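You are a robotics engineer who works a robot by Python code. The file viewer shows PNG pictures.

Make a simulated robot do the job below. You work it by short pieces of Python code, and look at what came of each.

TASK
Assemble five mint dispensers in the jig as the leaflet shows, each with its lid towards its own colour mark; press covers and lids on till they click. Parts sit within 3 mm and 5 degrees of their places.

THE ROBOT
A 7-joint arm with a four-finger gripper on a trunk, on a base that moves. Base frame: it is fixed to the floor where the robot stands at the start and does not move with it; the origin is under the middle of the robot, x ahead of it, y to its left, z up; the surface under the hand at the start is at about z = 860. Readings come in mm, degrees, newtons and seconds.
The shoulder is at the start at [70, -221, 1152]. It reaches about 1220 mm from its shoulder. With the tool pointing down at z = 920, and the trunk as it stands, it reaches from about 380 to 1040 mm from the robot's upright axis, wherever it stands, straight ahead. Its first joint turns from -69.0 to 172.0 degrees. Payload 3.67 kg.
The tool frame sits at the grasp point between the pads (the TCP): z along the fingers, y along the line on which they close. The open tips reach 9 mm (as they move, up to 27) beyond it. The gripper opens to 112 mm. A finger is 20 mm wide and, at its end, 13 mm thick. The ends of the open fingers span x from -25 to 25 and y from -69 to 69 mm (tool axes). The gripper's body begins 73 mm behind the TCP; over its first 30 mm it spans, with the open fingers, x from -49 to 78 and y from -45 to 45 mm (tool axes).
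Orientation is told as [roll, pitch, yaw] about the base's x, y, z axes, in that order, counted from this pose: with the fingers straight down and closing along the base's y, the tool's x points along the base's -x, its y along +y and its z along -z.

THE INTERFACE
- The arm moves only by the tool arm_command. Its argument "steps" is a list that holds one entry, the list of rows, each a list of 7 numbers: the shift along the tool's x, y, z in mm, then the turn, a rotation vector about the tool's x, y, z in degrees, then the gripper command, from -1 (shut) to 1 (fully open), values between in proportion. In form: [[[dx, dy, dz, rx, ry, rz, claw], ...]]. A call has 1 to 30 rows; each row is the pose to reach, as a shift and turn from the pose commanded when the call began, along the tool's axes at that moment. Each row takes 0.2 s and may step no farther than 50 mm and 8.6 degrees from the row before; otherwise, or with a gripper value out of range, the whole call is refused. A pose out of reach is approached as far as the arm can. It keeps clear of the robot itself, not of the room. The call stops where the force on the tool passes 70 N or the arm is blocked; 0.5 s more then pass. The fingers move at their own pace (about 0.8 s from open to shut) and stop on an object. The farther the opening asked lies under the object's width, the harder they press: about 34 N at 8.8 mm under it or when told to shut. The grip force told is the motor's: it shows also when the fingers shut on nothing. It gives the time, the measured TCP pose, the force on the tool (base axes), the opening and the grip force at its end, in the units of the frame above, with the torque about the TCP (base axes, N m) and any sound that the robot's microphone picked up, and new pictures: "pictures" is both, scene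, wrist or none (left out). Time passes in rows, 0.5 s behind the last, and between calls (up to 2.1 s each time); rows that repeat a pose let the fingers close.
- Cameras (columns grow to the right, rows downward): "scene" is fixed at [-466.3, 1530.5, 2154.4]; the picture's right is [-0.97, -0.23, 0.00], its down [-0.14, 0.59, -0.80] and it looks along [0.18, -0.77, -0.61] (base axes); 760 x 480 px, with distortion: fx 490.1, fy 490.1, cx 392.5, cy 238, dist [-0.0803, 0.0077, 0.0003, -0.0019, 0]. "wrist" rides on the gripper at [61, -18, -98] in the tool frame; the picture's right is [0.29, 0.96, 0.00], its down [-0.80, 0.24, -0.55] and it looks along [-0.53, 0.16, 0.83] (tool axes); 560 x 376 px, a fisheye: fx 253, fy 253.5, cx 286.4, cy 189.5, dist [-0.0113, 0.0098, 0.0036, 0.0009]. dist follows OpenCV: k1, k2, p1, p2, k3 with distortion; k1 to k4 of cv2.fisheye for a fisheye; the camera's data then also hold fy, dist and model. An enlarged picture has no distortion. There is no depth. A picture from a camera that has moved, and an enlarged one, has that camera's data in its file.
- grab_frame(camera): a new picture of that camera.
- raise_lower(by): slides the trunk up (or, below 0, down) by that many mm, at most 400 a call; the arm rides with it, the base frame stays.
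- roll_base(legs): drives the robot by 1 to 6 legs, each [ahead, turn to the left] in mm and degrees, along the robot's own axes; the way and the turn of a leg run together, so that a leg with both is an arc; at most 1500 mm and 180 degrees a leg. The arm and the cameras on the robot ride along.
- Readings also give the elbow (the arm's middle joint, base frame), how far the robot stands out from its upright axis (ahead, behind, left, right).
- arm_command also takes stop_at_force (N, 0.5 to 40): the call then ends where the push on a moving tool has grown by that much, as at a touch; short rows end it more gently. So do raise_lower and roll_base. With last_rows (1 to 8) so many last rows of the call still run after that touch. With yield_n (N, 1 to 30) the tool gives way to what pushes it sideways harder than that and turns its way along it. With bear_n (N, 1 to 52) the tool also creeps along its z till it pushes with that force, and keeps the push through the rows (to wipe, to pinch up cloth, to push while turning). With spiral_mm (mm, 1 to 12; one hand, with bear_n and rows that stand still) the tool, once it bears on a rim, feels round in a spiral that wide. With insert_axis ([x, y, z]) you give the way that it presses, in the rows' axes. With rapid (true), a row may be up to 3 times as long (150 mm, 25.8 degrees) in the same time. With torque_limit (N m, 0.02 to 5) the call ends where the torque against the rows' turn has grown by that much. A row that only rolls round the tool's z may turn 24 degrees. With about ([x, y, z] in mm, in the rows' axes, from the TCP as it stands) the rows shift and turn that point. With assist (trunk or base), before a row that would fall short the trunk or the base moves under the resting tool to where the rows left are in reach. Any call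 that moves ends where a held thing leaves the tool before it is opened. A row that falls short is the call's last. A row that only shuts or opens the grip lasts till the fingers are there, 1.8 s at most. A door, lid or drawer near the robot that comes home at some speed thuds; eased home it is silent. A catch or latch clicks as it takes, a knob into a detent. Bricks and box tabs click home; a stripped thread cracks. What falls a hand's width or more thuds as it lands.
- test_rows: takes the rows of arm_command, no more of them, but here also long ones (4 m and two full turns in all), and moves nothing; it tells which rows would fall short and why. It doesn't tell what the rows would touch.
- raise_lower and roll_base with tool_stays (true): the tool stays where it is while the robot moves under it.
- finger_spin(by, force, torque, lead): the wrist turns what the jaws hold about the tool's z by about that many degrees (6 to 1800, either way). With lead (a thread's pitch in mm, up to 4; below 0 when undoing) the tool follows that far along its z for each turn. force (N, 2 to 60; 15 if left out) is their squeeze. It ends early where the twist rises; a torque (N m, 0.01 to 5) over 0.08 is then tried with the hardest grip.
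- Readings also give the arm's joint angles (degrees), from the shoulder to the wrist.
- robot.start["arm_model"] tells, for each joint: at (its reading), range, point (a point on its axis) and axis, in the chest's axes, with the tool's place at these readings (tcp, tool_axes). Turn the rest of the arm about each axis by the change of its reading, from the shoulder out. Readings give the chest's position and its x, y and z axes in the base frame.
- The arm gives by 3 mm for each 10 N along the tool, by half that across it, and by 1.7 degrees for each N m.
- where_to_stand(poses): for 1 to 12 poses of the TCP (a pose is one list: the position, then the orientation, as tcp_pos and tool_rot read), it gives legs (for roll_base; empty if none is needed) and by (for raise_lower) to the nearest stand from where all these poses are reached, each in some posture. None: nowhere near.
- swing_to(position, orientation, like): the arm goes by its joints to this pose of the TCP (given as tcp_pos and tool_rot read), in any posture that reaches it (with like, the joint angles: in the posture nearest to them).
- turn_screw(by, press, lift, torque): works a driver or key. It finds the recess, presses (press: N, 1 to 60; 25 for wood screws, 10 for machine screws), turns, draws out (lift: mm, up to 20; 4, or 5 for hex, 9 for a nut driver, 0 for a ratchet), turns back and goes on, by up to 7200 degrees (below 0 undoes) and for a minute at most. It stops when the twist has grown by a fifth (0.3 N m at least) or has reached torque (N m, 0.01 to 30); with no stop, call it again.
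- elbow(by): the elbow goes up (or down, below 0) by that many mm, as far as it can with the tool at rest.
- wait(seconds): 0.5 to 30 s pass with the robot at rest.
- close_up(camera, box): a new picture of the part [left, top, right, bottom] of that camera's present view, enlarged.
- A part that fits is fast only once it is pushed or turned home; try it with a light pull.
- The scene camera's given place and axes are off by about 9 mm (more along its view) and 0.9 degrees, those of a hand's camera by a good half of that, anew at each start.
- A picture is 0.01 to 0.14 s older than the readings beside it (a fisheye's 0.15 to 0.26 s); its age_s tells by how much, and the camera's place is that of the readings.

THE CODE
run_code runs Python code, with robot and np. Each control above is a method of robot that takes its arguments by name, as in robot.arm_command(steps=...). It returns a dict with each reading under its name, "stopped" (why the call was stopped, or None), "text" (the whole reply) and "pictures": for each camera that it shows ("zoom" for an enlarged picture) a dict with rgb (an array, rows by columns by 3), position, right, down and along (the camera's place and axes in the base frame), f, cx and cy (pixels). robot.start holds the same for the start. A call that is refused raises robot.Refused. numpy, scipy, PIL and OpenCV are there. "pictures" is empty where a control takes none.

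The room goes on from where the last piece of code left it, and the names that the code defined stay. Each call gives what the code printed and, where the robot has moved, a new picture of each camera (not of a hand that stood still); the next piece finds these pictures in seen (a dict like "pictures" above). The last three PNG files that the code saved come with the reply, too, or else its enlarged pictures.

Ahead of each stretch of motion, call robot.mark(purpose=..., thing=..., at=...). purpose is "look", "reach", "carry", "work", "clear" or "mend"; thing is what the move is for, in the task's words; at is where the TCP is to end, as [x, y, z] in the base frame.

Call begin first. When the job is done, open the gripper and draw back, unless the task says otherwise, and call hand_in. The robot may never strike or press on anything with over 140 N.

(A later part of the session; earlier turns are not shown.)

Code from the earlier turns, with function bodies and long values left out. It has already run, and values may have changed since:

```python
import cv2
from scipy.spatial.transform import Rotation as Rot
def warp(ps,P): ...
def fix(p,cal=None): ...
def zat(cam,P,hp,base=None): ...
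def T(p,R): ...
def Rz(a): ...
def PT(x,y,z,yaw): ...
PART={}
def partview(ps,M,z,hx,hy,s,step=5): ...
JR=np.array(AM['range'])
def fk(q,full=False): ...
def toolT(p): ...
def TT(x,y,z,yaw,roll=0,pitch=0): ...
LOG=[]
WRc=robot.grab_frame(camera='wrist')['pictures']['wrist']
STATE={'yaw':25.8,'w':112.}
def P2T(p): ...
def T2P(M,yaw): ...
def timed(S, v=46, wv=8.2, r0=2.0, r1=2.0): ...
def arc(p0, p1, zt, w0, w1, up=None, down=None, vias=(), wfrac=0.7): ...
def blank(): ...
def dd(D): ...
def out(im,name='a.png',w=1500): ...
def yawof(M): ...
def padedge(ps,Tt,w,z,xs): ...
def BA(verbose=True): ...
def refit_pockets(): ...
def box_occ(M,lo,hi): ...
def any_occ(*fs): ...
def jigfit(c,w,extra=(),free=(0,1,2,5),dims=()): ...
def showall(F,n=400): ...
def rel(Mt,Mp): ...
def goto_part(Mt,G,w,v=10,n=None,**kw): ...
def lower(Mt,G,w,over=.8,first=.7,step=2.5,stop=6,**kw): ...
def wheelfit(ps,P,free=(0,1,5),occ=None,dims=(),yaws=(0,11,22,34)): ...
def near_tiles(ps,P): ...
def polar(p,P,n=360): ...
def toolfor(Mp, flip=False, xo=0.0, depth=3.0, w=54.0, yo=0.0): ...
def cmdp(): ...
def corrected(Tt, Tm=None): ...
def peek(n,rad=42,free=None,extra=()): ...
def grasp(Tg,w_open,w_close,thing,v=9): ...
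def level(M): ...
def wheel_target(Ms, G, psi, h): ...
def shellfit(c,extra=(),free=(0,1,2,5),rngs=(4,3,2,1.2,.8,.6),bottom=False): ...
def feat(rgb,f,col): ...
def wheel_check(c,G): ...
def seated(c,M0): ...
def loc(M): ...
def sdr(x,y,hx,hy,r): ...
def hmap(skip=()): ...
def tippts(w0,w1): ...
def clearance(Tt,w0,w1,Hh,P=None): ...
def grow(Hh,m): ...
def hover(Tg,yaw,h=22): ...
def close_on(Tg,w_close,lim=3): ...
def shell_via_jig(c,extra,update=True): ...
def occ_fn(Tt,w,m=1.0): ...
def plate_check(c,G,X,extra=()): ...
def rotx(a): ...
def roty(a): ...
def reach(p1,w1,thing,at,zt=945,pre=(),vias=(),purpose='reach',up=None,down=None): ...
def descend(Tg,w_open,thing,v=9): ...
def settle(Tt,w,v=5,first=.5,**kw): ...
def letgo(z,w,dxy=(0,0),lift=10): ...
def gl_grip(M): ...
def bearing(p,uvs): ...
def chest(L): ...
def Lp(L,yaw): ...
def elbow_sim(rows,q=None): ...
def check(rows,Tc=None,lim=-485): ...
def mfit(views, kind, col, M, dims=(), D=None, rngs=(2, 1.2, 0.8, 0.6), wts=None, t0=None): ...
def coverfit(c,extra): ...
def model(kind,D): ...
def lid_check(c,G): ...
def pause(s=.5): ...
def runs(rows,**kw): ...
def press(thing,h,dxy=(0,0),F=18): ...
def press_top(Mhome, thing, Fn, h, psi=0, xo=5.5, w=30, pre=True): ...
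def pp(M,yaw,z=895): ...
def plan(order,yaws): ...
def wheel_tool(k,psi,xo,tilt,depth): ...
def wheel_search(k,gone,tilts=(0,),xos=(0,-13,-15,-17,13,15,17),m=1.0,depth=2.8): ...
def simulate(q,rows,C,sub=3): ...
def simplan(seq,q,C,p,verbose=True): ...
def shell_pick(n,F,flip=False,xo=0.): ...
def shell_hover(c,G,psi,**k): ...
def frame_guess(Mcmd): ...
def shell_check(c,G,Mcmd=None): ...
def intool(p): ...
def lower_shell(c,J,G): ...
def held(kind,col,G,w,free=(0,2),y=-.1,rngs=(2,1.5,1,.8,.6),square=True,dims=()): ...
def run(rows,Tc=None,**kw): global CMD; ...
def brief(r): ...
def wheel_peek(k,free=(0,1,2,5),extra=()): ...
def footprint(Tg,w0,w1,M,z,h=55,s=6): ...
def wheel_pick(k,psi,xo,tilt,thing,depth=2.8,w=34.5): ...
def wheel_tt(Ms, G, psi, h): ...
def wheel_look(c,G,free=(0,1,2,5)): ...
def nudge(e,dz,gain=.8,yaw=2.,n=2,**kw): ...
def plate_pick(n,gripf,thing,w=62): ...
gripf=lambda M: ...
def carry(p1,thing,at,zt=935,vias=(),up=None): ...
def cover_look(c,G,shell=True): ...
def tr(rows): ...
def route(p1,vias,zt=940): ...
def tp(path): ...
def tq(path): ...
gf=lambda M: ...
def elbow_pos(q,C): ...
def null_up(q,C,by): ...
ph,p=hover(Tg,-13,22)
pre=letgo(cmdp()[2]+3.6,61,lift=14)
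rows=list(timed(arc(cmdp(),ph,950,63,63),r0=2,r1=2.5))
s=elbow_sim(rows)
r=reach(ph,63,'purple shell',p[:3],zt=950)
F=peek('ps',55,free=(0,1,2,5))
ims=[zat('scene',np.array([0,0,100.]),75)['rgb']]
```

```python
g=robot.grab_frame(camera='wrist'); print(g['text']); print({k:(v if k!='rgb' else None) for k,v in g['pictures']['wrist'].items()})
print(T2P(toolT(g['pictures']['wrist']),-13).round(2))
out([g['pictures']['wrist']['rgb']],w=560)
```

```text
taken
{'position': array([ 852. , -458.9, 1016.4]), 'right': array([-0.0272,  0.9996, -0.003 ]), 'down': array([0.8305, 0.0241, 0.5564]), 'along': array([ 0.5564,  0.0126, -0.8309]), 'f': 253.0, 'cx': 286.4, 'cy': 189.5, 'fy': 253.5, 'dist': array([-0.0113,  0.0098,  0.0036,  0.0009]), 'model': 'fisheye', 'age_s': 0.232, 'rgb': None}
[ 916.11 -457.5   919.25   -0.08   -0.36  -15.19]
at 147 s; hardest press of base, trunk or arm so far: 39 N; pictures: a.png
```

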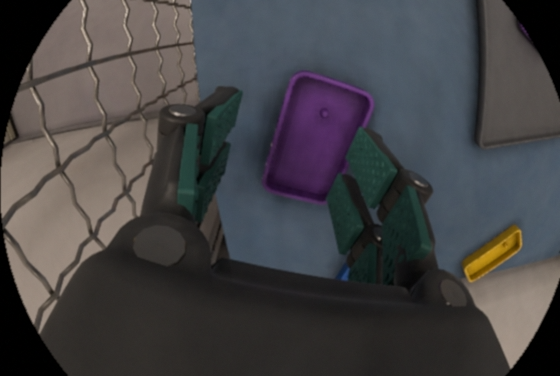

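```python
pw=fix(g['pictures']['wrist']); 
def fenceview(ps,y0,xr,zr,s):
    X=np.arange(xr[1],xr[0],-1/s); Z=np.arange(zr[1],zr[0],-1/s)
    Q=np.stack([X[None]+0*Z[:,None],y0+.036*(X[None]-900)+0*Z[:,None],Z[:,None]+0*X[None]],-1); return warp(ps,Q)
psn=fix(zat('scene',np.array([880,-560,960.]),55))
a=fenceview([pw],-565,(700,1100),(700,1100),1.5); b=fenceview([psn],-565,(700,1100),(700,1100),1.5)
out([a,b],w=1200)
```

```text
at 147 s; hardest press of base, trunk or arm so far: 39 N; pictures: a.png
```

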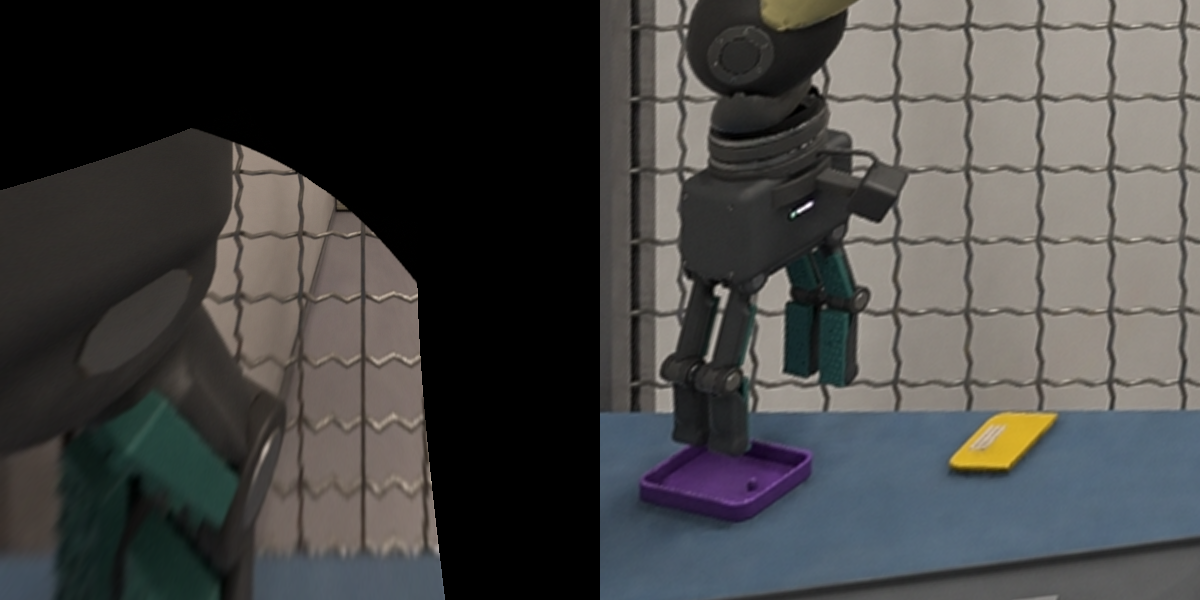

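```python
Cn=chest(LOG[-3])
for L in LOG[-3:]:
    M,pts,axs=fk(np.array(L['joint angles']),True); C=chest(L)
    print(L['clock'],'true chest',T2P(C@M,-13).round(1),' upright chest',T2P(Cn@M,-13).round(1)); print((pts@C[:3,:3].T+C[:3,3]).round())
print(np.round(rows[-6:],1))
ims=[zat('scene',np.array([562,-462,1516.]),35)['rgb'], zat('scene',np.array([880,-457,1150.]),35)['rgb']]
out(ims,w=1500)
```

```text
141.7 true chest [644.9 434.2 928.1   0.3  -0.5   2.6]  upright chest [644.9 434.2 928.1   0.3  -0.5   2.6]
[[ 137.  -70. 1354.]
 [ 187. -139. 1354.]
 [ 298.  -53. 1420.]
 [ 563.  168. 1543.]
 [ 606.  266. 1428.]
 [ 643.  433. 1150.]
 [ 643.  433. 1095.]]
146.7 true chest [ 931.4 -447.8  908.     0.2    0.4  -13.6]  upright chest [ 911.8 -420.3  934.5   -1.2   -1.1  -13.5]
[[ 165. -110. 1353.]
 [ 215. -179. 1350.]
 [ 326. -279. 1397.]
 [ 603. -503. 1476.]
 [ 725. -503. 1375.]
 [ 933. -449. 1129.]
 [ 932. -449. 1074.]]
147.3 true chest [ 915.6 -455.4  917.2    0.    -0.2  -15.2]  upright chest [ 897.4 -428.9  944.7   -1.3   -1.7  -15.2]
[[ 163. -109. 1351.]
 [ 213. -178. 1348.]
 [ 321. -278. 1401.]
 [ 593. -504. 1493.]
 [ 712. -505. 1390.]
 [ 915. -455. 1139.]
 [ 915. -455. 1084.]]
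[[ 879.  -290.2  950.     0.    -0.1  -10.7   63. ]
 [ 893.1 -333.7  950.     0.    -0.1  -11.5   63. ]
 [ 907.1 -377.1  950.     0.    -0.   -12.3   63. ]
 [ 920.9 -419.8  945.5    0.    -0.   -13.1   63. ]
 [ 925.3 -433.2  923.2    0.    -0.   -13.4   63. ]
 [ 925.5 -433.8  914.1    0.     0.   -13.4   63. ]]
at 147 s; hardest press of base, trunk or arm so far: 39 N; pictures: a.png
```

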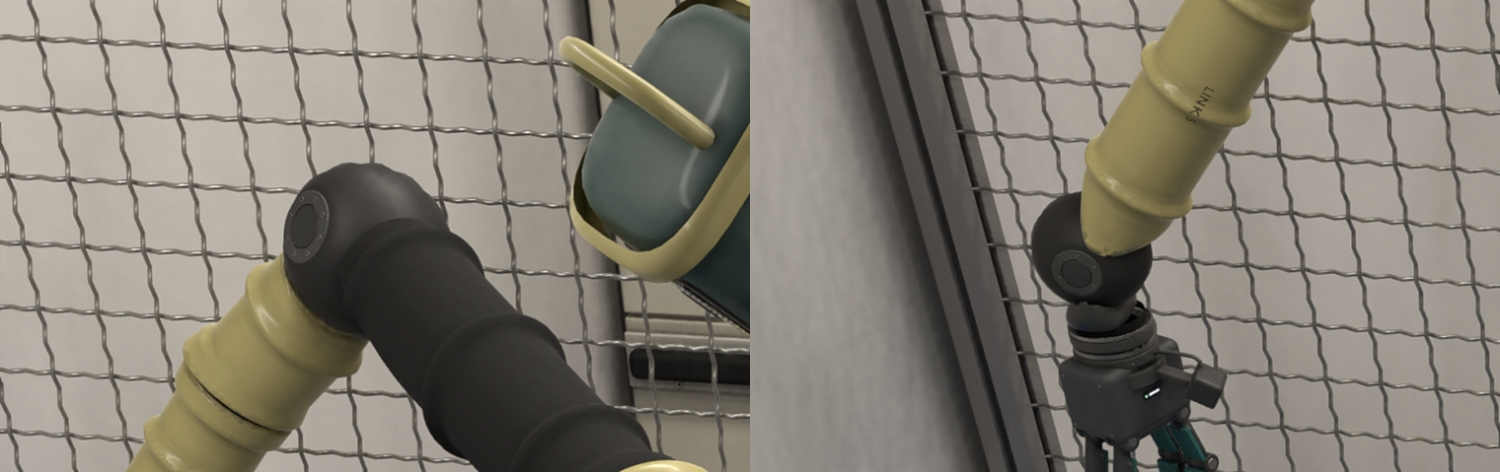

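```python
r=robot.wait(seconds=.5); brief(r); print(r['text'])
M,pts,axs=fk(np.array(r['joint angles']),True); C=chest(r); print((pts@C[:3,:3].T+C[:3,3]).round())
out([cv2.resize(WRc['rgb'],(140,94))],w=140)
```

```text
t 147.8 [917.5, -456.6, 914.2] [-0.1, 0.0, -15.0] F [-0.1, -0.2, 0.6] Tq [0.02, 0.0, 0.0] w 62.5 g 0.0 el -462.8  ['mean force: [0.46, 0.01, -0.04]', 'hardest press of base, trunk or arm so far: 39 N', 'stops so far: 1']
clock: 147.8
tcp_pos: [917.5, -456.6, 914.2]
tool_rot: [-0.1, 0.0, -15.0]
force: [-0.1, -0.2, 0.6]
mean force: [0.46, 0.01, -0.04]
ft_torque: [0.02, 0.0, 0.0]
grip_width: 62.5
grasp_force: 0.0
joint angles: [152.1, 66.4, -27.9, 84.7, 127.8, 40.2, -151.5]
elbow: [566.1, -462.8, 1511.4]
trunk travel left (down, up): [-802.0, 38.0]
robot x, y, heading: [0.6, 2.4, 35.8]
stands out: [548.0, 280.0, 301.0, 968.0]
chest position: [27.0, -36.0, 1356.5]
chest axes: [[0.8122, 0.5833, 0.0001], [-0.583, 0.8118, 0.0334], [0.0194, -0.0272, 0.9994]]
hardest press of base, trunk or arm so far: 39 N
stops so far: 1
[[ 163. -106. 1352.]
 [ 213. -175. 1349.]
 [ 321. -275. 1400.]
 [ 594. -502. 1488.]
 [ 713. -504. 1385.]
 [ 918. -456. 1135.]
 [ 918. -456. 1080.]]
at 148 s; hardest press of base, trunk or arm so far: 39 N; pictures: scene, wrist, a.png
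```

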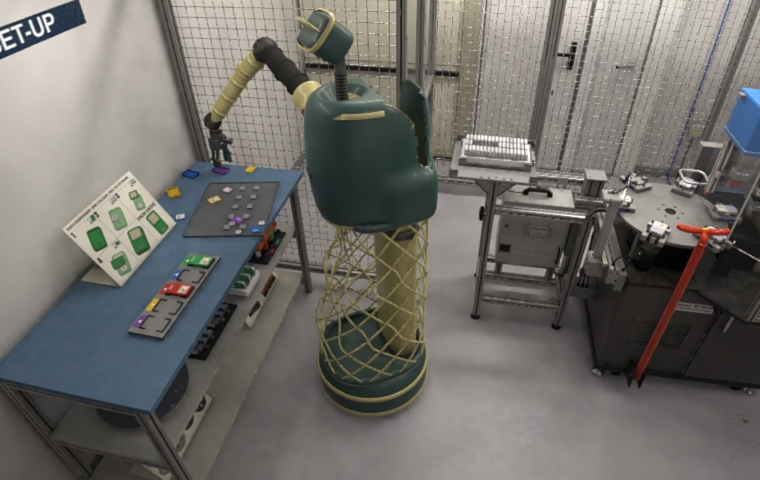

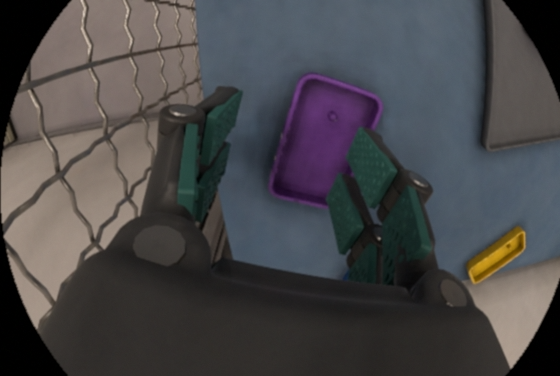

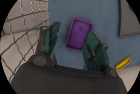

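```python
Cup=Cn.copy(); hd=np.radians(35.8); ex=np.array([np.cos(hd),np.sin(hd),0]); eu=np.array([np.sin(hd),-np.cos(hd),0]); Cup[:3,:3]=Rz(35.8); Cup[:3,3]=[.6,-.5,1353.5]
def tilted(phi,d=125):
    R=Rot.from_rotvec(ex*np.radians(phi)).as_matrix(); o=eu*d; return T(o-R@o,R)@Cup
def links(q,C):
    M,pts,axs=fk(q,True); P=pts@C[:3,:3].T+C[:3,3]; a=C[:3,:3]@axs[4]; fe=P[4]+a*((P[3]-P[4])@a); return P,fe,(C@M)[:3,3]
def fy(q,C):
    P,fe,t=links(q,C); S=np.array([P[3],fe*.7+P[4]*.3,P[4],P[5]]); return (S[:,1]-.036*(S[:,0]-600)).min()
def mom(q,C,mb=70,hb=600):
    P,fe,t=links(q,C); body=(C@[0,0,hb-1353.5,1])[:3]
    return (6*(P[1]+P[3])/2+3*P[3]+4*(fe+P[5])/2+4*(P[5]*.6+t*.4)+mb*body)@eu
L=LOG[-1]; qn=np.array(L['joint angles']); phi0=np.degrees(np.array(L['chest axes'])[2]@eu); Y0=fy(qn,tilted(phi0)); print(phi0,Y0,[round(fy(np.array(l['joint angles']),chest(l)),1) for l in LOG[-3:]],mom(qn,tilted(phi0)))
for l in LOG:
    if l['clock'] in(107.1,141.7): print(l['clock'],mom(np.array(l['joint angles']),Cup))
print('ps upright',mom(s[-1,:7],Cup))
def qs(q,phi,path):
    o=[]; 
    for p in path:
        f=lambda ph: simulate(q,[p],tilted(ph),sub=2)[-1,:7]
        a,b=phi,phi-.3; fa,fb=fy(f(a),tilted(a))-Y0,fy(f(b),tilted(b))-Y0
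        phi=max(0,a-fa*(b-a)/(fb-fa)); q=f(phi); o.append(np.r_[p[:3],phi,fy(q,tilted(phi))-Y0,mom(q,tilted(phi)),q])
    return np.array(o)
pc_=np.r_[L['tcp_pos'],L['tool_rot'],0]
np.set_printoptions(linewidth=200,suppress=True)
for d in[(-1,0,0),(-1,.25,0),(-1,.5,0),(-1,.25,.3),(0,0,1),(0,1,0)]:
    d=np.array(d,float); d/=np.linalg.norm(d); path=[pc_+np.r_[d*k,0,0,0,0] for k in np.arange(10,301,10)]; o=qs(qn,phi0,path[:(30 if d[0] else 6)]); print(d.round(2)); print(o[4::5].round(1))
```

```text
1.91420127366147 -521.4211357622443 [np.float64(-522.2), np.float64(-522.8), np.float64(-521.4)] 13812.89880797971
107.1 9424.719679909944
141.7 2396.075821026229
ps upright 11842.520872186336
[-1.  0.  0.]
[[   867.5   -456.6    914.2      2.2      0.   13823.     157.6     62.5    -37.4     93.6    128.      33.5   -149.4]
 [   817.5   -456.6    914.2      3.4      0.2  14711.     159.2     55.9    -43.9    104.7    126.7     24.9   -144.5]
 [   767.5   -456.6    914.2      6.7     18.9  17445.4    153.8     42.3    -46.9    120.7    120.6     10.1   -130.4]
 [   717.5   -456.6    914.2      2.3      4.8  13261.6    165.5     55.4    -54.4    114.     117.      18.1   -138. ]
 [   667.5   -456.6    914.2      0.      24.9  10823.5    170.      58.9    -61.     112.7    120.4     17.4   -145.7]
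 [   617.5   -456.6    914.2 339926.7   -271.5  65642.7     -5.9    -23.     115.5      2.     164.     -57.3   -172. ]]
[-0.97  0.24  0.  ]
[[    869.     -444.5     914.2       3.1       0.1   14606.3     156.3      59.5     -36.6      97.1     126.9      31.5    -145.4]
 [    820.5    -432.3     914.2       4.        8.2   15134.7     157.       53.8     -40.8     107.4     123.3      23.9    -138.1]
 [    772.     -420.2     914.2 1127656.9    -459.2   63429.5      78.      -23.      147.      144.      -64.1    -115.        2.2]
 [    723.5    -408.1     914.2 1127649.      -60.    62828.7     -66.      147.      147.      144.     -164.     -115.     -172. ]
 [    675.     -396.      914.2 1127660.       43.9   56883.7     -66.      147.     -147.      144.      164.     -115.     -172. ]
 [    626.5    -383.8     914.2 1127656.7      -0.    59544.8     -66.      147.     -147.      144.      164.     -115.     -172. ]]
[-0.89  0.45  0.  ]
[[   872.8   -434.2    914.2      4.       0.4  15456.4    154.9     56.5    -35.5    100.2    126.      29.6   -141.7]
 [   828.1   -411.9    914.2      4.7     15.9  15724.1    154.6     51.4    -37.7    109.4    120.9     23.1   -132.5]
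 [   783.3   -389.5    914.2      1.7     29.9  12603.4    159.3     58.9    -40.1    107.7    115.8     26.3   -132.9]
 [   738.6   -367.2    914.2 606629.2      0.   35584.     150.     -23.      13.8    144.     139.4     22.9    -65.4]
 [   693.9   -344.8    914.2 606629.9      0.   35907.5    147.7    -23.      24.2    144.     130.3     27.     -46.4]
 [   649.2   -322.4    914.2 606630.9      0.   36513.2    144.3    -23.      34.1    144.     120.6     31.2    -27.4]]
[-0.93  0.23  0.28]
[[  870.9  -445.    928.2     3.1     0.1 14593.9   157.9    58.7   -37.4    97.5   127.6    32.4  -146. ]
 [  824.4  -433.3   942.1     3.5     9.1 14606.5   160.8    53.8   -42.3   106.5   125.8    27.1  -141.6]
 [  777.8  -421.7   956.1    10.4    51.9 20263.4   152.7    26.8   -41.7   131.6   114.9     7.3  -112.9]
 [  731.2  -410.    970.1   145.   -112.  49016.6   170.    147.    147.    144.    164.    115.   -172. ]
 [  684.6  -398.4   984.1   150.7     0.  43970.5   170.    147.    147.    144.    164.    115.   -172. ]
 [  638.1  -386.7   998.    150.7     0.  43970.5   170.    147.    147.    144.    164.    115.   -172. ]]
[0. 0. 1.]
[[  917.5  -456.6   964.2     2.2     0.  14010.8   158.9    62.1   -33.4    88.1   130.1    41.4  -152.1]]
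[0. 1. 0.]
[[  917.5  -406.6   914.2     6.2     1.2 17479.    150.1    51.7   -28.9   101.1   124.9    30.2  -134.8]]
at 148 s; hardest press of base, trunk or arm so far: 39 N; pictures: none, as the robot has not moved
```

```python
from scipy.optimize import least_squares
def eqtilt(q):
    a,b=fy(q,tilted(0)),fy(q,tilted(2)); return 2*(Y0-a)/(b-a)
def design(tcp,yaw,phi_end):
    Tt=np.linalg.inv(Cup)@TT(*tcp,yaw)
    def f(q):
        M=fk(q,True)[0]; return np.r_[M[:3,3]-Tt[:3,3],200*cv2.Rodrigues(M[:3,:3]@Tt[:3,:3].T)[0].ravel(),25*(eqtilt(q)-phi_end),1e-3*(q-qn)]
    r_=least_squares(f,qn,bounds=(JR[:,0]+2,JR[:,1]-2)); return r_.x,np.abs(r_.fun[:7]).max()
for tcp,yaw in[((640,-200,980),-30),((600,-120,980),-30),((560,-80,1000),-30),((640,-120,1020),-30)]:
    q1,err=design(tcp,yaw,1.0); print(tcp,'q',q1.round(1),'err %.1f'%err,'elbow',elbow_pos(q1,Cup).round())
    for u in np.linspace(0,1,7):
        q=qn+(q1-qn)*u; ph=max(0,eqtilt(q)); C=tilted(ph); P,fe,t=links(q,C); S=np.array([P[3],fe,P[4]])
        print('   u %.2f tilt %.2f mom %.0f upright %.0f'%(u,ph,mom(q,C),mom(q,Cup)),'tcp',T2P(C@fk(q,True)[0],-20).round(),'y',(S[:,1]-.036*(S[:,0]-600)).round())
```

```text
(640, -200, 980) q [168.   66.2 -28.1 129.8  83.5  47.6 -75.4] err 14.9 elbow [ 527. -489. 1537.]
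   u 0.00 tilt 1.91 mom 13814 upright 11650 tcp [ 919. -455.  914.   -0.    0.  -15.] y [-502. -527. -508.]
   u 0.17 tilt 1.98 mom 13540 upright 11304 tcp [ 876. -410.  907.   -1.    3.  -18.] y [-508. -532. -496.]
   u 0.33 tilt 2.06 mom 13279 upright 10952 tcp [ 834. -368.  906.   -3.    4.  -21.] y [-514. -537. -485.]
   u 0.50 tilt 2.15 mom 13029 upright 10598 tcp [ 791. -328.  910.   -4.    5.  -23.] y [-520. -542. -474.]
   u 0.67 tilt 2.01 mom 12525 upright 10248 tcp [ 748. -288.  922.   -4.    4.  -26.] y [-521. -541. -459.]
   u 0.83 tilt 1.80 mom 11951 upright 9904 tcp [ 703. -249.  937.   -4.    3.  -28.] y [-521. -538. -444.]
   u 1.00 tilt 1.59 mom 11385 upright 9572 tcp [ 659. -212.  956.   -3.    1.  -30.] y [-521. -535. -430.]
(600, -120, 980) q [165.3  72.3 -18.5 136.4  77.   54.5 -64.2] err 0.0 elbow [ 536. -502. 1487.]
   u 0.00 tilt 1.91 mom 13814 upright 11650 tcp [ 919. -455.  914.   -0.    0.  -15.] y [-502. -527. -508.]
   u 0.17 tilt 1.90 mom 13384 upright 11238 tcp [ 865. -393.  901.   -1.    4.  -18.] y [-509. -534. -493.]
   u 0.33 tilt 1.95 mom 13008 upright 10815 tcp [ 812. -335.  898.   -2.    7.  -21.] y [-517. -540. -478.]
   u 0.50 tilt 1.84 mom 12464 upright 10394 tcp [ 760. -279.  906.   -4.    7.  -24.] y [-521. -542. -460.]
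   u 0.67 tilt 1.54 mom 11725 upright 9983 tcp [ 709. -226.  923.   -4.    6.  -26.] y [-521. -539. -439.]
   u 0.83 tilt 1.27 mom 11021 upright 9592 tcp [ 659. -177.  946.   -3.    4.  -28.] y [-521. -535. -421.]
   u 1.00 tilt 1.00 mom 10361 upright 9230 tcp [ 610. -134.  974.    0.    1.  -30.] y [-521. -530. -404.]
(560, -80, 1000) q [157.6  76.1  -5.5 141.5  75.2  62.4 -56.9] err 0.0 elbow [ 547. -502. 1452.]
   u 0.00 tilt 1.91 mom 13814 upright 11650 tcp [ 919. -455.  914.   -0.    0.  -15.] y [-502. -527. -508.]
   u 0.17 tilt 1.98 mom 13386 upright 11160 tcp [ 856. -376.  894.   -1.    6.  -18.] y [-511. -535. -489.]
   u 0.33 tilt 2.11 mom 13031 upright 10663 tcp [ 795. -306.  891.   -3.   10.  -21.] y [-520. -543. -471.]
   u 0.50 tilt 1.84 mom 12250 upright 10178 tcp [ 734. -240.  905.   -4.   11.  -23.] y [-521. -541. -447.]
   u 0.67 tilt 1.55 mom 11465 upright 9721 tcp [ 675. -183.  928.   -5.    9.  -25.] y [-521. -536. -423.]
   u 0.83 tilt 1.27 mom 10734 upright 9305 tcp [ 621. -134.  959.   -4.    5.  -27.] y [-521. -531. -403.]
   u 1.00 tilt 1.00 mom 10069 upright 8940 tcp [570. -94. 995.   0.   1. -30.] y [-522. -525. -388.]
(640, -120, 1020) q [168.   70.9 -15.5 132.7  85.5  57.8 -70.8] err 2.5 elbow [ 531. -500. 1504.]
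   u 0.00 tilt 1.91 mom 13814 upright 11650 tcp [ 919. -455.  914.   -0.    0.  -15.] y [-502. -527. -508.]
   u 0.17 tilt 1.93 mom 13425 upright 11247 tcp [ 874. -389.  910.   -0.    4.  -18.] y [-509. -534. -492.]
   u 0.33 tilt 1.99 mom 13083 upright 10838 tcp [ 830. -328.  916.   -1.    7.  -21.] y [-517. -540. -477.]
   u 0.50 tilt 1.90 mom 12581 upright 10432 tcp [ 785. -271.  931.   -2.    8.  -24.] y [-521. -542. -460.]
   u 0.67 tilt 1.62 mom 11871 upright 10038 tcp [ 740. -219.  954.   -3.    7.  -26.] y [-521. -539. -439.]
   u 0.83 tilt 1.35 mom 11191 upright 9664 tcp [ 695. -173.  981.   -2.    4.  -28.] y [-521. -536. -421.]
   u 1.00 tilt 1.08 mom 10546 upright 9316 tcp [ 652. -133. 1011.   -0.    1.  -30.] y [-521. -531. -404.]
at 148 s; hardest press of base, trunk or arm so far: 39 N; pictures: none, as the robot has not moved
```

```python
res_=[]
for x in(560,600,640):
  for y in(-120,-80,-40,0):
    for z in(1000,1040,1080,1120):
        q1,err=design((x,y,z),-30,.9)
        if err>.1 or q1[3]>139 or q1[0]>165: continue
        zs=[];ph_=[]
        for u in np.linspace(0,1,11):
            q=qn+(q1-qn)*u; ph=max(0,eqtilt(q)); zs.append((tilted(ph)@fk(q,True)[0])[2,3]); ph_.append(ph)
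        res_.append((round(mom(q1,Cup)),x,y,z,round(min(zs[1:])),round(max(ph_),2),q1.round().tolist()))
for a in sorted(res_)[:25]: print(a)
```

```text
(8885, 600, -40, 1120, 911, np.float64(2.19), [159.0, 77.0, 14.0, 138.0, 92.0, 76.0, -62.0])
(8926, 600, -40, 1080, 900, np.float64(2.3), [147.0, 80.0, 22.0, 138.0, 87.0, 76.0, -61.0])
(8949, 600, -40, 1040, 879, np.float64(2.61), [124.0, 83.0, 41.0, 137.0, 81.0, 77.0, -61.0])
(8952, 600, -40, 1000, 842, np.float64(3.32), [84.0, 84.0, 77.0, 136.0, 76.0, 77.0, -61.0])
(9059, 640, -40, 1120, 908, np.float64(2.25), [151.0, 80.0, 23.0, 133.0, 92.0, 79.0, -66.0])
(9085, 640, -40, 1000, 825, np.float64(4.02), [51.0, 83.0, 112.0, 131.0, 76.0, 81.0, -66.0])
(9087, 640, -40, 1080, 894, np.float64(2.49), [133.0, 82.0, 37.0, 133.0, 87.0, 79.0, -66.0])
(9098, 640, -40, 1040, 865, np.float64(3.06), [99.0, 84.0, 68.0, 132.0, 82.0, 80.0, -66.0])
(9101, 600, -80, 1000, 893, np.float64(2.02), [156.0, 77.0, -2.0, 137.0, 78.0, 63.0, -62.0])
(9213, 640, -80, 1040, 908, np.float64(1.98), [162.0, 75.0, -3.0, 133.0, 86.0, 65.0, -68.0])
(9258, 640, -80, 1000, 894, np.float64(2.02), [152.0, 79.0, 3.0, 132.0, 81.0, 65.0, -67.0])
at 148 s; hardest press of base, trunk or arm so far: 39 N; pictures: none, as the robot has not moved
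```

```python
CMD=P2T(np.array([916,-456.8,917,-.1,-.2,-15.2])); STATE['yaw']=-15.2; STATE['w']=63
def lean(L=None):
    L=L or LOG[-1]; z=np.array(L['chest axes'])[2]; h=np.radians(L['robot x, y, heading'][2]); a=np.degrees([z@[np.sin(h),-np.cos(h),0],z@[np.cos(h),np.sin(h),0]]); print('lean right %.2f ahead %.2f'%tuple(a),'q',L['joint angles']); return a
robot.mark(purpose='mend',thing='robot leaning on the fence',at=[916.,-459.,952.])
p0=cmdp(); r=run([np.r_[p0[0],p0[1]-2*f,p0[2]+35*f,p0[3:],63] for f in(.08,.25,.5,.75,.92,1)]); lean()
print(fy(np.array(r['joint angles']),chest(r)))
out([cv2.resize(WRc['rgb'],(140,94))],w=140)
```

```text
t 149.4 [917.2, -456.1, 950.6] [-0.1, 0.1, -14.9] F [-0.3, 0.3, -0.4] Tq [0.03, 0.0, 0.01] w 62.5 g 0.0 el -461.5  ['hardest press of base, trunk or arm so far: 39 N', 'stops so far: 1']
lean right 1.83 ahead 0.01 q [157.0, 64.3, -31.3, 86.1, 129.1, 41.9, -152.4]
-520.5748557657072
at 149 s; hardest press of base, trunk or arm so far: 39 N; pictures: scene, wrist, a.png
```

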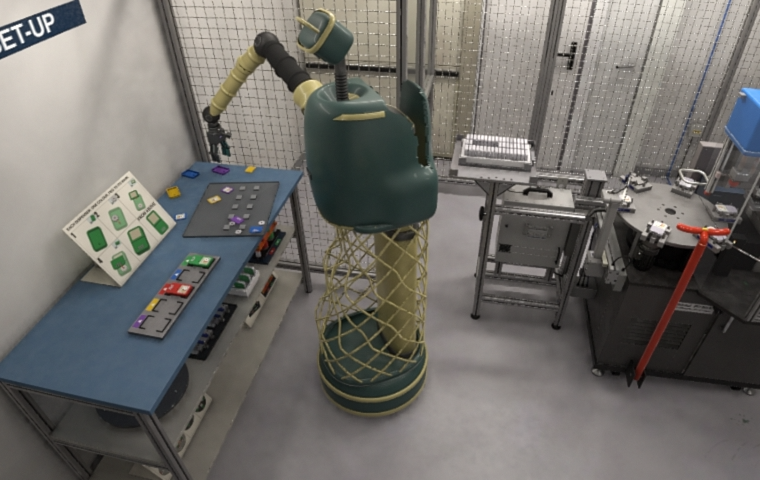

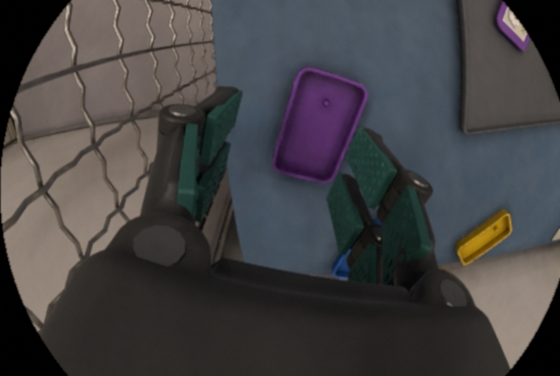

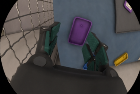

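```python
L=LOG[-1]; qn=np.array(L['joint angles']); phi0=lean()[0]; Y0=fy(qn,tilted(phi0))
def parts(q,C):
    P,fe,t=links(q,C); S=np.array([P[3],fe,fe*.7+P[4]*.3,P[4]]); return S[:,1]-.036*(S[:,0]-600)
for tcp in[(600,-70,1070),(590,-60,1090),(600,-80,1050)]:
    q1,err=design(tcp,-30,1.0); print(tcp,'q',q1.round(1),'err %.1f'%err,'elbow',elbow_pos(q1,Cup).round(),'mom',round(mom(q1,Cup)))
    y0=parts(qn,tilted(phi0))
    for u in np.linspace(0,1,7):
        q=qn+(q1-qn)*u; a,b=parts(q,tilted(0)),parts(q,tilted(2)); ph=max(0,eqtilt(q))
        print('   u %.2f tilt %.2f'%(u,ph),'tilt by point',(2*(y0-a)/(b-a)).round(1),'mom %.0f'%mom(q,tilted(ph)),'tcp',T2P(tilted(ph)@fk(q,True)[0],-20).round())
```

```text
lean right 1.83 ahead 0.01 q [157.0, 64.3, -31.3, 86.1, 129.1, 41.9, -152.4]
(600, -70, 1070) q [167.   72.2  -5.1 138.6  87.9  64.8 -63.9] err 0.0 elbow [ 534. -500. 1497.] mom 8958
   u 0.00 tilt 1.83 tilt by point [1.8 1.8 1.8 1.8] mom 13679 tcp [ 919. -455.  951.   -0.   -0.  -15.]
   u 0.17 tilt 1.91 tilt by point [1.5 1.5 1.9 2.8] mom 13289 tcp [ 870. -370.  942.    1.    6.  -18.]
   u 0.33 tilt 2.05 tilt by point [1.2 1.3 2.1 3.9] mom 12965 tcp [ 820. -295.  948.   -0.    9.  -21.]
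   u 0.50 tilt 1.80 tilt by point [0.9 1.2 2.2 4.8] mom 12210 tcp [ 766. -225.  969.   -2.   10.  -23.]
   u 0.67 tilt 1.52 tilt by point [0.6 1.1 2.4 5.7] mom 11453 tcp [ 712. -167.  997.   -3.    9.  -25.]
   u 0.83 tilt 1.26 tilt by point [0.4 1.1 2.6 6.4] mom 10747 tcp [ 661. -121. 1030.   -2.    6.  -27.]
   u 1.00 tilt 1.00 tilt by point [0.1 1.1 2.8 6.9] mom 10100 tcp [ 611.  -85. 1065.    0.    1.  -30.]
(590, -60, 1090) q [167.2  72.3  -1.9 139.9  89.8  67.1 -62.5] err 0.0 elbow [ 534. -500. 1498.] mom 8871
   u 0.00 tilt 1.83 tilt by point [1.8 1.8 1.8 1.8] mom 13679 tcp [ 919. -455.  951.   -0.   -0.  -15.]
   u 0.17 tilt 1.94 tilt by point [1.5 1.5 1.9 2.9] mom 13293 tcp [ 870. -364.  944.    1.    6.  -18.]
   u 0.33 tilt 2.09 tilt by point [1.2 1.3 2.1 4. ] mom 12966 tcp [ 819. -284.  954.    0.   10.  -21.]
   u 0.50 tilt 1.81 tilt by point [0.9 1.2 2.3 5. ] mom 12151 tcp [ 762. -211.  980.   -1.   11.  -23.]
   u 0.67 tilt 1.53 tilt by point [0.7 1.1 2.5 5.9] mom 11381 tcp [ 707. -153. 1012.   -2.   10.  -25.]
   u 0.83 tilt 1.26 tilt by point [0.4 1.1 2.7 6.6] mom 10666 tcp [ 653. -108. 1048.   -2.    6.  -27.]
   u 1.00 tilt 1.00 tilt by point [0.1 1.1 2.9 7.1] mom 10015 tcp [ 601.  -75. 1085.    0.    1.  -30.]
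(600, -80, 1050) q [166.8  72.   -8.4 138.3  85.5  62.3 -64. ] err 0.0 elbow [ 534. -500. 1497.] mom 9008
   u 0.00 tilt 1.83 tilt by point [1.8 1.8 1.8 1.8] mom 13679 tcp [ 919. -455.  951.   -0.   -0.  -15.]
   u 0.17 tilt 1.89 tilt by point [1.5 1.5 1.9 2.8] mom 13284 tcp [ 869. -375.  939.    0.    5.  -18.]
   u 0.33 tilt 2.01 tilt by point [1.2 1.3 2.  3.8] mom 12951 tcp [ 818. -304.  941.   -1.    9.  -21.]
   u 0.50 tilt 1.80 tilt by point [0.9 1.2 2.2 4.7] mom 12245 tcp [ 765. -238.  958.   -2.   10.  -23.]
   u 0.67 tilt 1.52 tilt by point [0.6 1.1 2.4 5.5] mom 11496 tcp [ 712. -180.  983.   -3.    8.  -25.]
   u 0.83 tilt 1.25 tilt by point [0.4 1.  2.5 6.2] mom 10794 tcp [ 660. -133. 1012.   -2.    5.  -28.]
   u 1.00 tilt 1.00 tilt by point [0.1 1.  2.7 6.7] mom 10148 tcp [ 611.  -95. 1045.    0.    1.  -30.]
at 149 s; hardest press of base, trunk or arm so far: 39 N; pictures: none, as the robot has not moved
```

```python
tcp=(605,-60,1070); q1,err=design(tcp,-30,1.2); print(q1.round(1),err,round(mom(q1,Cup))); assert err<.5 and q1[0]<168
robot.mark(purpose='mend',thing='robot leaning on the fence',at=[float(v) for v in tcp])
r=robot.swing_to(position=[float(v) for v in tcp],orientation=[0.,0.,-30.],like=[float(v) for v in q1]); brief(r); lean(); print(r['text'])
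CMD=TT(*tcp,-30); STATE['yaw']=-30.
out([cv2.resize(WRc['rgb'],(140,94))],w=140)
```

```text
[162.5  73.1   0.3 137.7  87.9  66.2 -63.3] 1.16536963901126e-05 8939
t 152.4 [604.1, -54.8, 1071.2] [-0.2, 0.0, -30.0] F [-0.2, -1.6, 0.1] Tq [-0.01, 0.02, 0.01] w 62.5 g 0.1 el -484.0  ['hardest press of base, trunk or arm so far: 39 N', 'stops so far: 1']
lean right -0.08 ahead 0.02 q [161.1, 70.8, 0.8, 137.7, 88.7, 63.9, -62.8]
clock: 152.4
tcp_pos: [604.1, -54.8, 1071.2]
tool_rot: [-0.2, 0.0, -30.0]
force: [-0.2, -1.6, 0.1]
ft_torque: [-0.01, 0.02, 0.01]
grip_width: 62.5
grasp_force: 0.1
joint angles: [161.1, 70.8, 0.8, 137.7, 88.7, 63.9, -62.8]
elbow: [545.6, -484.0, 1507.1]
trunk travel left (down, up): [-802.0, 38.0]
robot x, y, heading: [0.6, 2.5, 35.8]
stands out: [523.0, 280.0, 300.0, 807.0]
chest position: [-0.5, 1.2, 1354.5]
chest axes: [[0.8121, 0.5835, -0.0004], [-0.5835, 0.8121, -0.0014], [-0.0005, 0.0013, 1.0]]
hardest press of base, trunk or arm so far: 39 N
stops so far: 1
at 152 s; hardest press of base, trunk or arm so far: 39 N; pictures: scene, wrist, a.png
```

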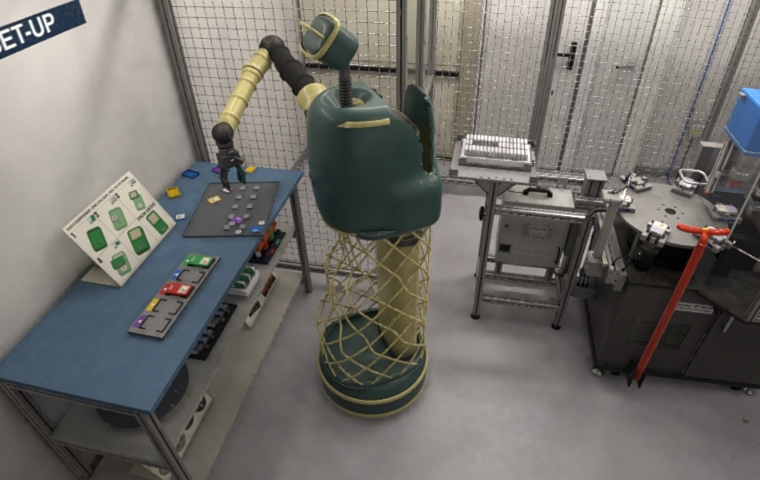

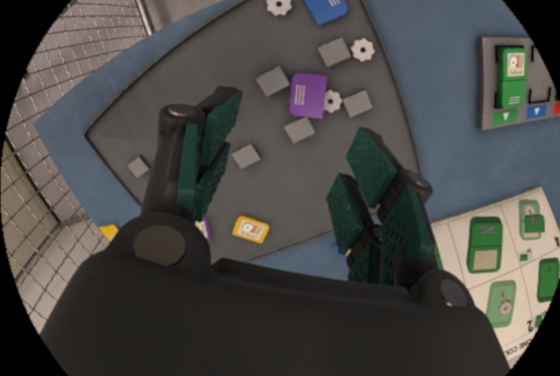

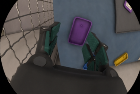

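```python
def armmom(q):
    # arm's mass moment in the chest's axes: (ahead, right), kg mm, with guessed link masses
    P,fe,t=links(np.array(q,float),np.eye(4)); m=6*(P[1]+P[3])/2+3*P[3]+4*(fe+P[5])/2+4*(P[5]*.6+t*.4); return np.array([m[0],-m[1]])
last=None
for L in LOG:
    if 'joint angles' not in L: continue
    m=armmom(L['joint angles']); z=np.array(L['chest axes'])[2]; h=np.radians(L['robot x, y, heading'][2]); a=np.degrees([z@[np.cos(h),np.sin(h),0],z@[np.sin(h),-np.cos(h),0]])
    if last is None or np.abs(m-last).max()>400: print(L['clock'],np.round(L['tcp_pos']),L['robot x, y, heading'],'mom',m.round(),'lean ahead,right',a.round(3)); last=m
ims=[zat('scene',np.array([300,-100,500.]),130)['rgb']]
out(ims,w=760)
```

```text
1.8 [ 553.  316. 1186.] [-4.5, -0.5, 25.6] mom [6056. 1488.] lean ahead,right [0.008 0.023]
5.3 [ 552.  316. 1185.] [-4.5, -0.5, 25.6] mom [6877. 1112.] lean ahead,right [0.008 0.01 ]
8.1 [778. 175. 920.] [-4.5, -0.5, 25.6] mom [9311. 3974.] lean ahead,right [0.018 0.015]
12.9 [623. 265. 920.] [-4.5, -0.5, 25.6] mom [8418. 1407.] lean ahead,right [-0.002  0.005]
20.5 [ 754. -384.  906.] [-4.5, -0.5, 25.6] mom [6640. 9061.] lean ahead,right [0.014 0.051]
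26.9 [657. 267. 926.] [-4.5, -0.5, 25.6] mom [8639. 1576.] lean ahead,right [0.013 0.013]
34.5 [ 877. -355.  910.] [-4.5, -0.5, 25.6] mom [ 6664. 10137.] lean ahead,right [0.011 0.018]
42.2 [601. 266. 923.] [-4.5, -0.5, 25.6] mom [8193. 1222.] lean ahead,right [0.01  0.005]
52.2 [ 677. -391.  914.] [-4.5, -0.6, 25.6] mom [4882. 9994.] lean ahead,right [0.016 0.007]
58.5 [642. 266. 923.] [-4.5, -0.6, 25.6] mom [8442. 1334.] lean ahead,right [0. 0.]
70.5 [808. 312. 916.] [0.6, 2.5, 35.8] mom [9771. 4047.] lean ahead,right [0.015 0.018]
75.3 [614. 435. 914.] [0.6, 2.5, 35.8] mom [8964. 1158.] lean ahead,right [0.009 0.007]
88.1 [ 553. -205.  911.] [0.6, 2.5, 35.8] mom [5765. 7570.] lean ahead,right [0.027 0.041]
95.8 [655. 435. 918.] [0.6, 2.5, 35.8] mom [9249. 1481.] lean ahead,right [0. 0.]
103.8 [ 588. -348.  914.] [0.6, 2.5, 35.8] mom [4584. 9301.] lean ahead,right [0.01  0.035]
118.5 [605. 435. 919.] [0.6, 2.5, 35.8] mom [9306. 2750.] lean ahead,right [0.007 0.019]
126.6 [602. 102. 912.] [0.6, 2.5, 35.8] mom [7663. 5286.] lean ahead,right [0.02  0.021]
134.9 [646. 436. 923.] [0.6, 2.5, 35.8] mom [9484. 3501.] lean ahead,right [0.011 0.015]
141.7 [644. 434. 925.] [0.6, 2.5, 35.8] mom [9362. 2330.] lean ahead,right [0.02 0.05]
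146.7 [ 930. -448.  907.] [0.6, 2.4, 35.8] mom [ 4757. 11590.] lean ahead,right [0.003 2.072]
152.4 [ 604.  -55. 1071.] [0.6, 2.5, 35.8] mom [4290. 8799.] lean ahead,right [ 0.02  -0.077]
at 152 s; hardest press of base, trunk or arm so far: 39 N; pictures: a.png
```

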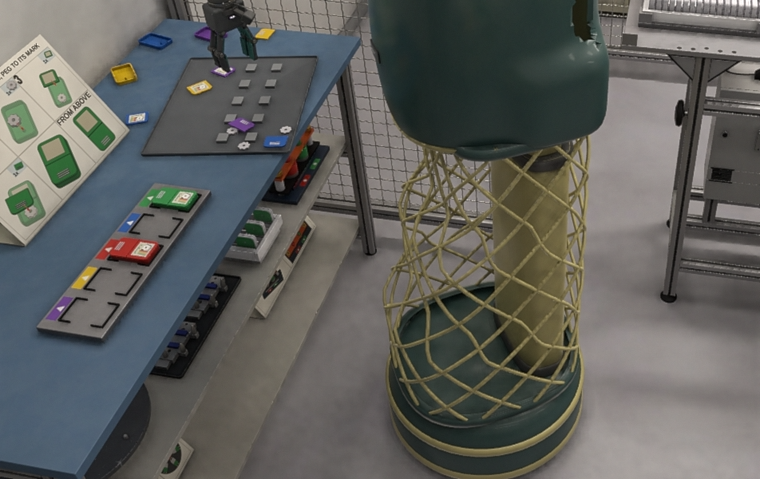

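```python
psn=fix(zat('scene',np.array([520,100,860.]),150))
a=partview([psn],PT(500,100,860,0),0,150,700,.9,50)
psl=fix(zat('scene',np.array([450,100,300.]),150))
out(a,'a.png',w=1300); out(psl['rgb'],'b.png',w=760)
print(LOG[-1]['stands out'])
print(robot.start['text'][:1200] if 'text' in robot.start else '')
```

```text
[523.0, 280.0, 300.0, 807.0]
clock: 0.0
tcp_pos: [634.1, 45.5, 1186.1]
tool_rot: [0.0, -0.1, -0.1]
force: [-0.1, -0.6, -0.3]
ft_torque: [0.01, 0.01, -0.01]
grip_width: 112.0
grasp_force: 0.1
joint angles: [163.0, -7.4, 24.5, 103.9, -0.6, -57.6, 25.8]
elbow: [252.2, -139.2, 1632.0]
trunk travel left (down, up): [-600.0, 240.0]
robot x, y, heading: [2.0, -0.2, -0.2]
stands out: [701.0, 280.0, 300.0, 300.0]
chest position: [0.7, -0.7, 1151.6]
chest axes: [[1.0, 0.0, -0.0001], [0.0, 1.0, 0.0001], [0.0001, -0.0001, 1.0]]
at 152 s; hardest press of base, trunk or arm so far: 39 N; pictures: a.png, b.png
```

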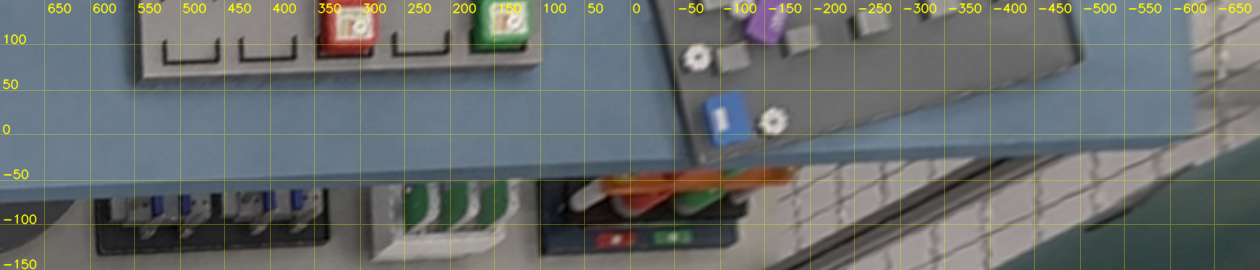

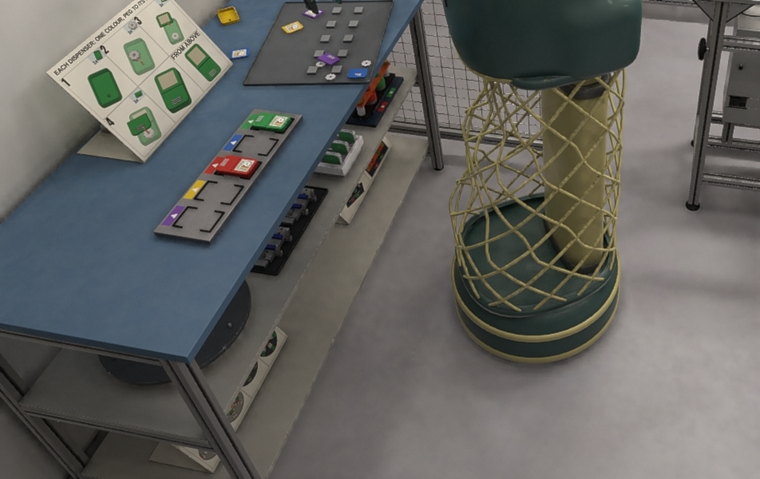

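```python
def standC(x,y,th,z=1353.5): return T([x,y,z],Rz(th))
def ik(q,Tt,n=60):
    q=np.array(q,float)
    for it in range(n):
        M,pts,axs=fk(q,True); e=np.r_[Tt[:3,3]-M[:3,3],200*cv2.Rodrigues(Tt[:3,:3]@M[:3,:3].T)[0].ravel()]
        if np.abs(e).max()<.05: return q
        J_=np.vstack([np.cross(axs,M[:3,3]-pts).T,200*axs.T]); dq=np.degrees(J_.T@np.linalg.solve(J_@J_.T+30*np.eye(6),e)); q=q+dq*min(1,15/np.abs(dq).max())
    return None
def selfmotion(q,Tt,step=4,n=45):
    o=[q]
    for sg in(1,-1):
        p=q.copy(); prev=None
        for k in range(n):
            M,pts,axs=fk(p,True); nv=np.linalg.svd(np.vstack([np.cross(axs,M[:3,3]-pts).T,200*axs.T]))[2][-1]
            nv=nv*(sg*np.sign(nv[0]) if prev is None else np.sign(nv@prev)); prev=nv; p=ik(p+step*nv,Tt,8)
            if p is None or (p[:4]<JR[:4,0]).any() or (p[:4]>JR[:4,1]).any(): break
            o=o+[p] if sg>0 else [p]+o
    return np.array(o)
def fgap(q,C): return parts(q,C)[[0,2,3]].min()+521   # mm left before the forearm meets the fence
TASK={'ps':(925,-434,893),'bs':(1049,-361,893),'ys':(1040,-177,893),'yl':(777,-476,890),'pc':(793,-265,890),'bc':(895,-18,890),'Ppu':(611,603,908),'Ppu+':(650,604,913),'Pye':(614,519,908),'Pbl':(620,351,908),'A':(576,53,892),'C':(520,-40,892),'bl':(510,2,892),'pl':(620,-41,895)}
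def survey(st,names=TASK):
    C=standC(*st); o={}
    for n in names:
        Tt=np.linalg.inv(C)@TT(*TASK[n],-60); q=ik([130,40,10,100,110,45,-60],Tt)
        if q is None: o[n]='no'; continue
        S=selfmotion(q,Tt); ok=[(fgap(p,C),*armmom(p),min((p[:4]-JR[:4,0]).min(),(JR[:4,1]-p[:4]).min()),elbow_pos(p,C)[2]) for p in S]; ok=np.array(ok); good=ok[(ok[:,3]>5)&(ok[:,0]>50)&(ok[:,4]>1250)]
        if not len(good): o[n]='lim %.0f'%ok[:,3].max(); continue
        b=good[good[:,4].argmax()]; o[n]='%d,%d g%d n%d'%(b[1]/100,b[2]/100,b[0],len(good))
    print(st,' | '.join(k+' '+v for k,v in o.items()))
for st in[(0,0,35.8),(120,0,35),(120,0,28),(120,0,20),(120,60,20),(120,-50,28),(60,0,22),(120,0,10)]: survey(st)
```

```text
(0, 0, 35.8) ps 59,112 g150 n38 | bs 72,111 g208 n75 | ys 84,95 g345 n72 | yl lim -4 | pc 62,93 g265 n47 | bc 86,74 g461 n75 | Ppu 97,3 g802 n30 | Ppu+ 99,4 g805 n32 | Pye 93,7 g792 n37 | Pbl 87,20 g740 n55 | A 74,48 g584 n78 | C 67,57 g508 n69 | bl 69,50 g563 n78 | pl 70,62 g482 n72
(120, 0, 35) ps 51,107 g126 n37 | bs 66,105 g197 n43 | ys 78,89 g339 n70 | yl lim -6 | pc 56,89 g250 n48 | bc 80,66 g472 n80 | Ppu 91,-2 g792 n24 | Ppu+ 93,0 g792 n26 | Pye 86,1 g784 n31 | Pbl 79,10 g764 n47 | A lim 4 | C lim -5 | bl lim -4 | pl lim 3
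(120, 0, 28) ps 62,100 g125 n34 | bs 76,97 g194 n44 | ys 86,79 g334 n66 | yl 47,101 g68 n27 | pc 65,81 g251 n47 | bc 85,57 g460 n74 | Ppu 90,-7 g741 n17 | Ppu+ 92,-7 g742 n19 | Pye 86,-3 g731 n24 | Pbl 79,6 g712 n35 | A 71,28 g629 n59 | C lim -3 | bl lim -2 | pl 70,46 g508 n65
(120, 0, 20) ps 74,91 g124 n34 | bs 86,85 g189 n44 | ys 94,66 g333 n66 | yl 59,93 g68 n24 | pc 73,71 g253 n47 | bc 89,44 g456 n70 | Ppu lim -2 | Ppu+ lim -1 | Pye 85,-9 g669 n16 | Pbl 79,0 g651 n27 | A 70,19 g616 n54 | C lim 0 | bl lim 2 | pl 72,35 g504 n63
(120, 60, 20) ps 71,96 g141 n37 | bs 84,91 g207 n49 | ys 91,72 g346 n70 | yl 56,99 g84 n30 | pc 70,78 g257 n47 | bc 87,51 g470 n71 | Ppu 86,-10 g730 n13 | Ppu+ 88,-10 g733 n15 | Pye 83,-5 g720 n20 | Pbl 77,4 g705 n30 | A 70,27 g619 n59 | C lim -2 | bl lim -2 | pl 71,44 g497 n63
(120, -50, 28) ps 66,95 g116 n32 | bs 79,92 g181 n42 | ys 89,74 g322 n58 | yl 51,97 g56 n21 | pc 68,75 g250 n47 | bc 87,51 g449 n72 | Ppu 91,-11 g699 n12 | Ppu+ 93,-9 g698 n13 | Pye 88,-6 g690 n21 | Pbl 81,3 g669 n32 | A 71,22 g622 n58 | C lim -0 | bl lim 2 | pl 72,38 g516 n65
(60, 0, 22) ps 76,94 g133 n37 | bs 88,90 g195 n50 | ys 96,71 g333 n67 | yl 62,96 g82 n27 | pc 75,74 g261 n47 | bc 92,50 g451 n69 | Ppu 91,-11 g698 n11 | Ppu+ 93,-10 g696 n11 | Pye 89,-6 g687 n20 | Pbl 83,3 g667 n32 | A 74,26 g586 n70 | C lim 5 | bl 70,28 g577 n58 | pl 75,41 g486 n66
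(120, 0, 10) ps 85,77 g124 n35 | bs 97,69 g190 n45 | ys 100,50 g325 n64 | yl 72,82 g71 n25 | pc 81,57 g253 n46 | bc 92,29 g445 n58 | Ppu lim -12 | Ppu+ lim -12 | Pye lim -4 | Pbl 79,-5 g566 n19 | A 70,12 g556 n39 | C lim 4 | bl 66,14 g555 n39 | pl 73,23 g491 n60
at 152 s; hardest press of base, trunk or arm so far: 39 N; pictures: none, as the robot has not moved
```

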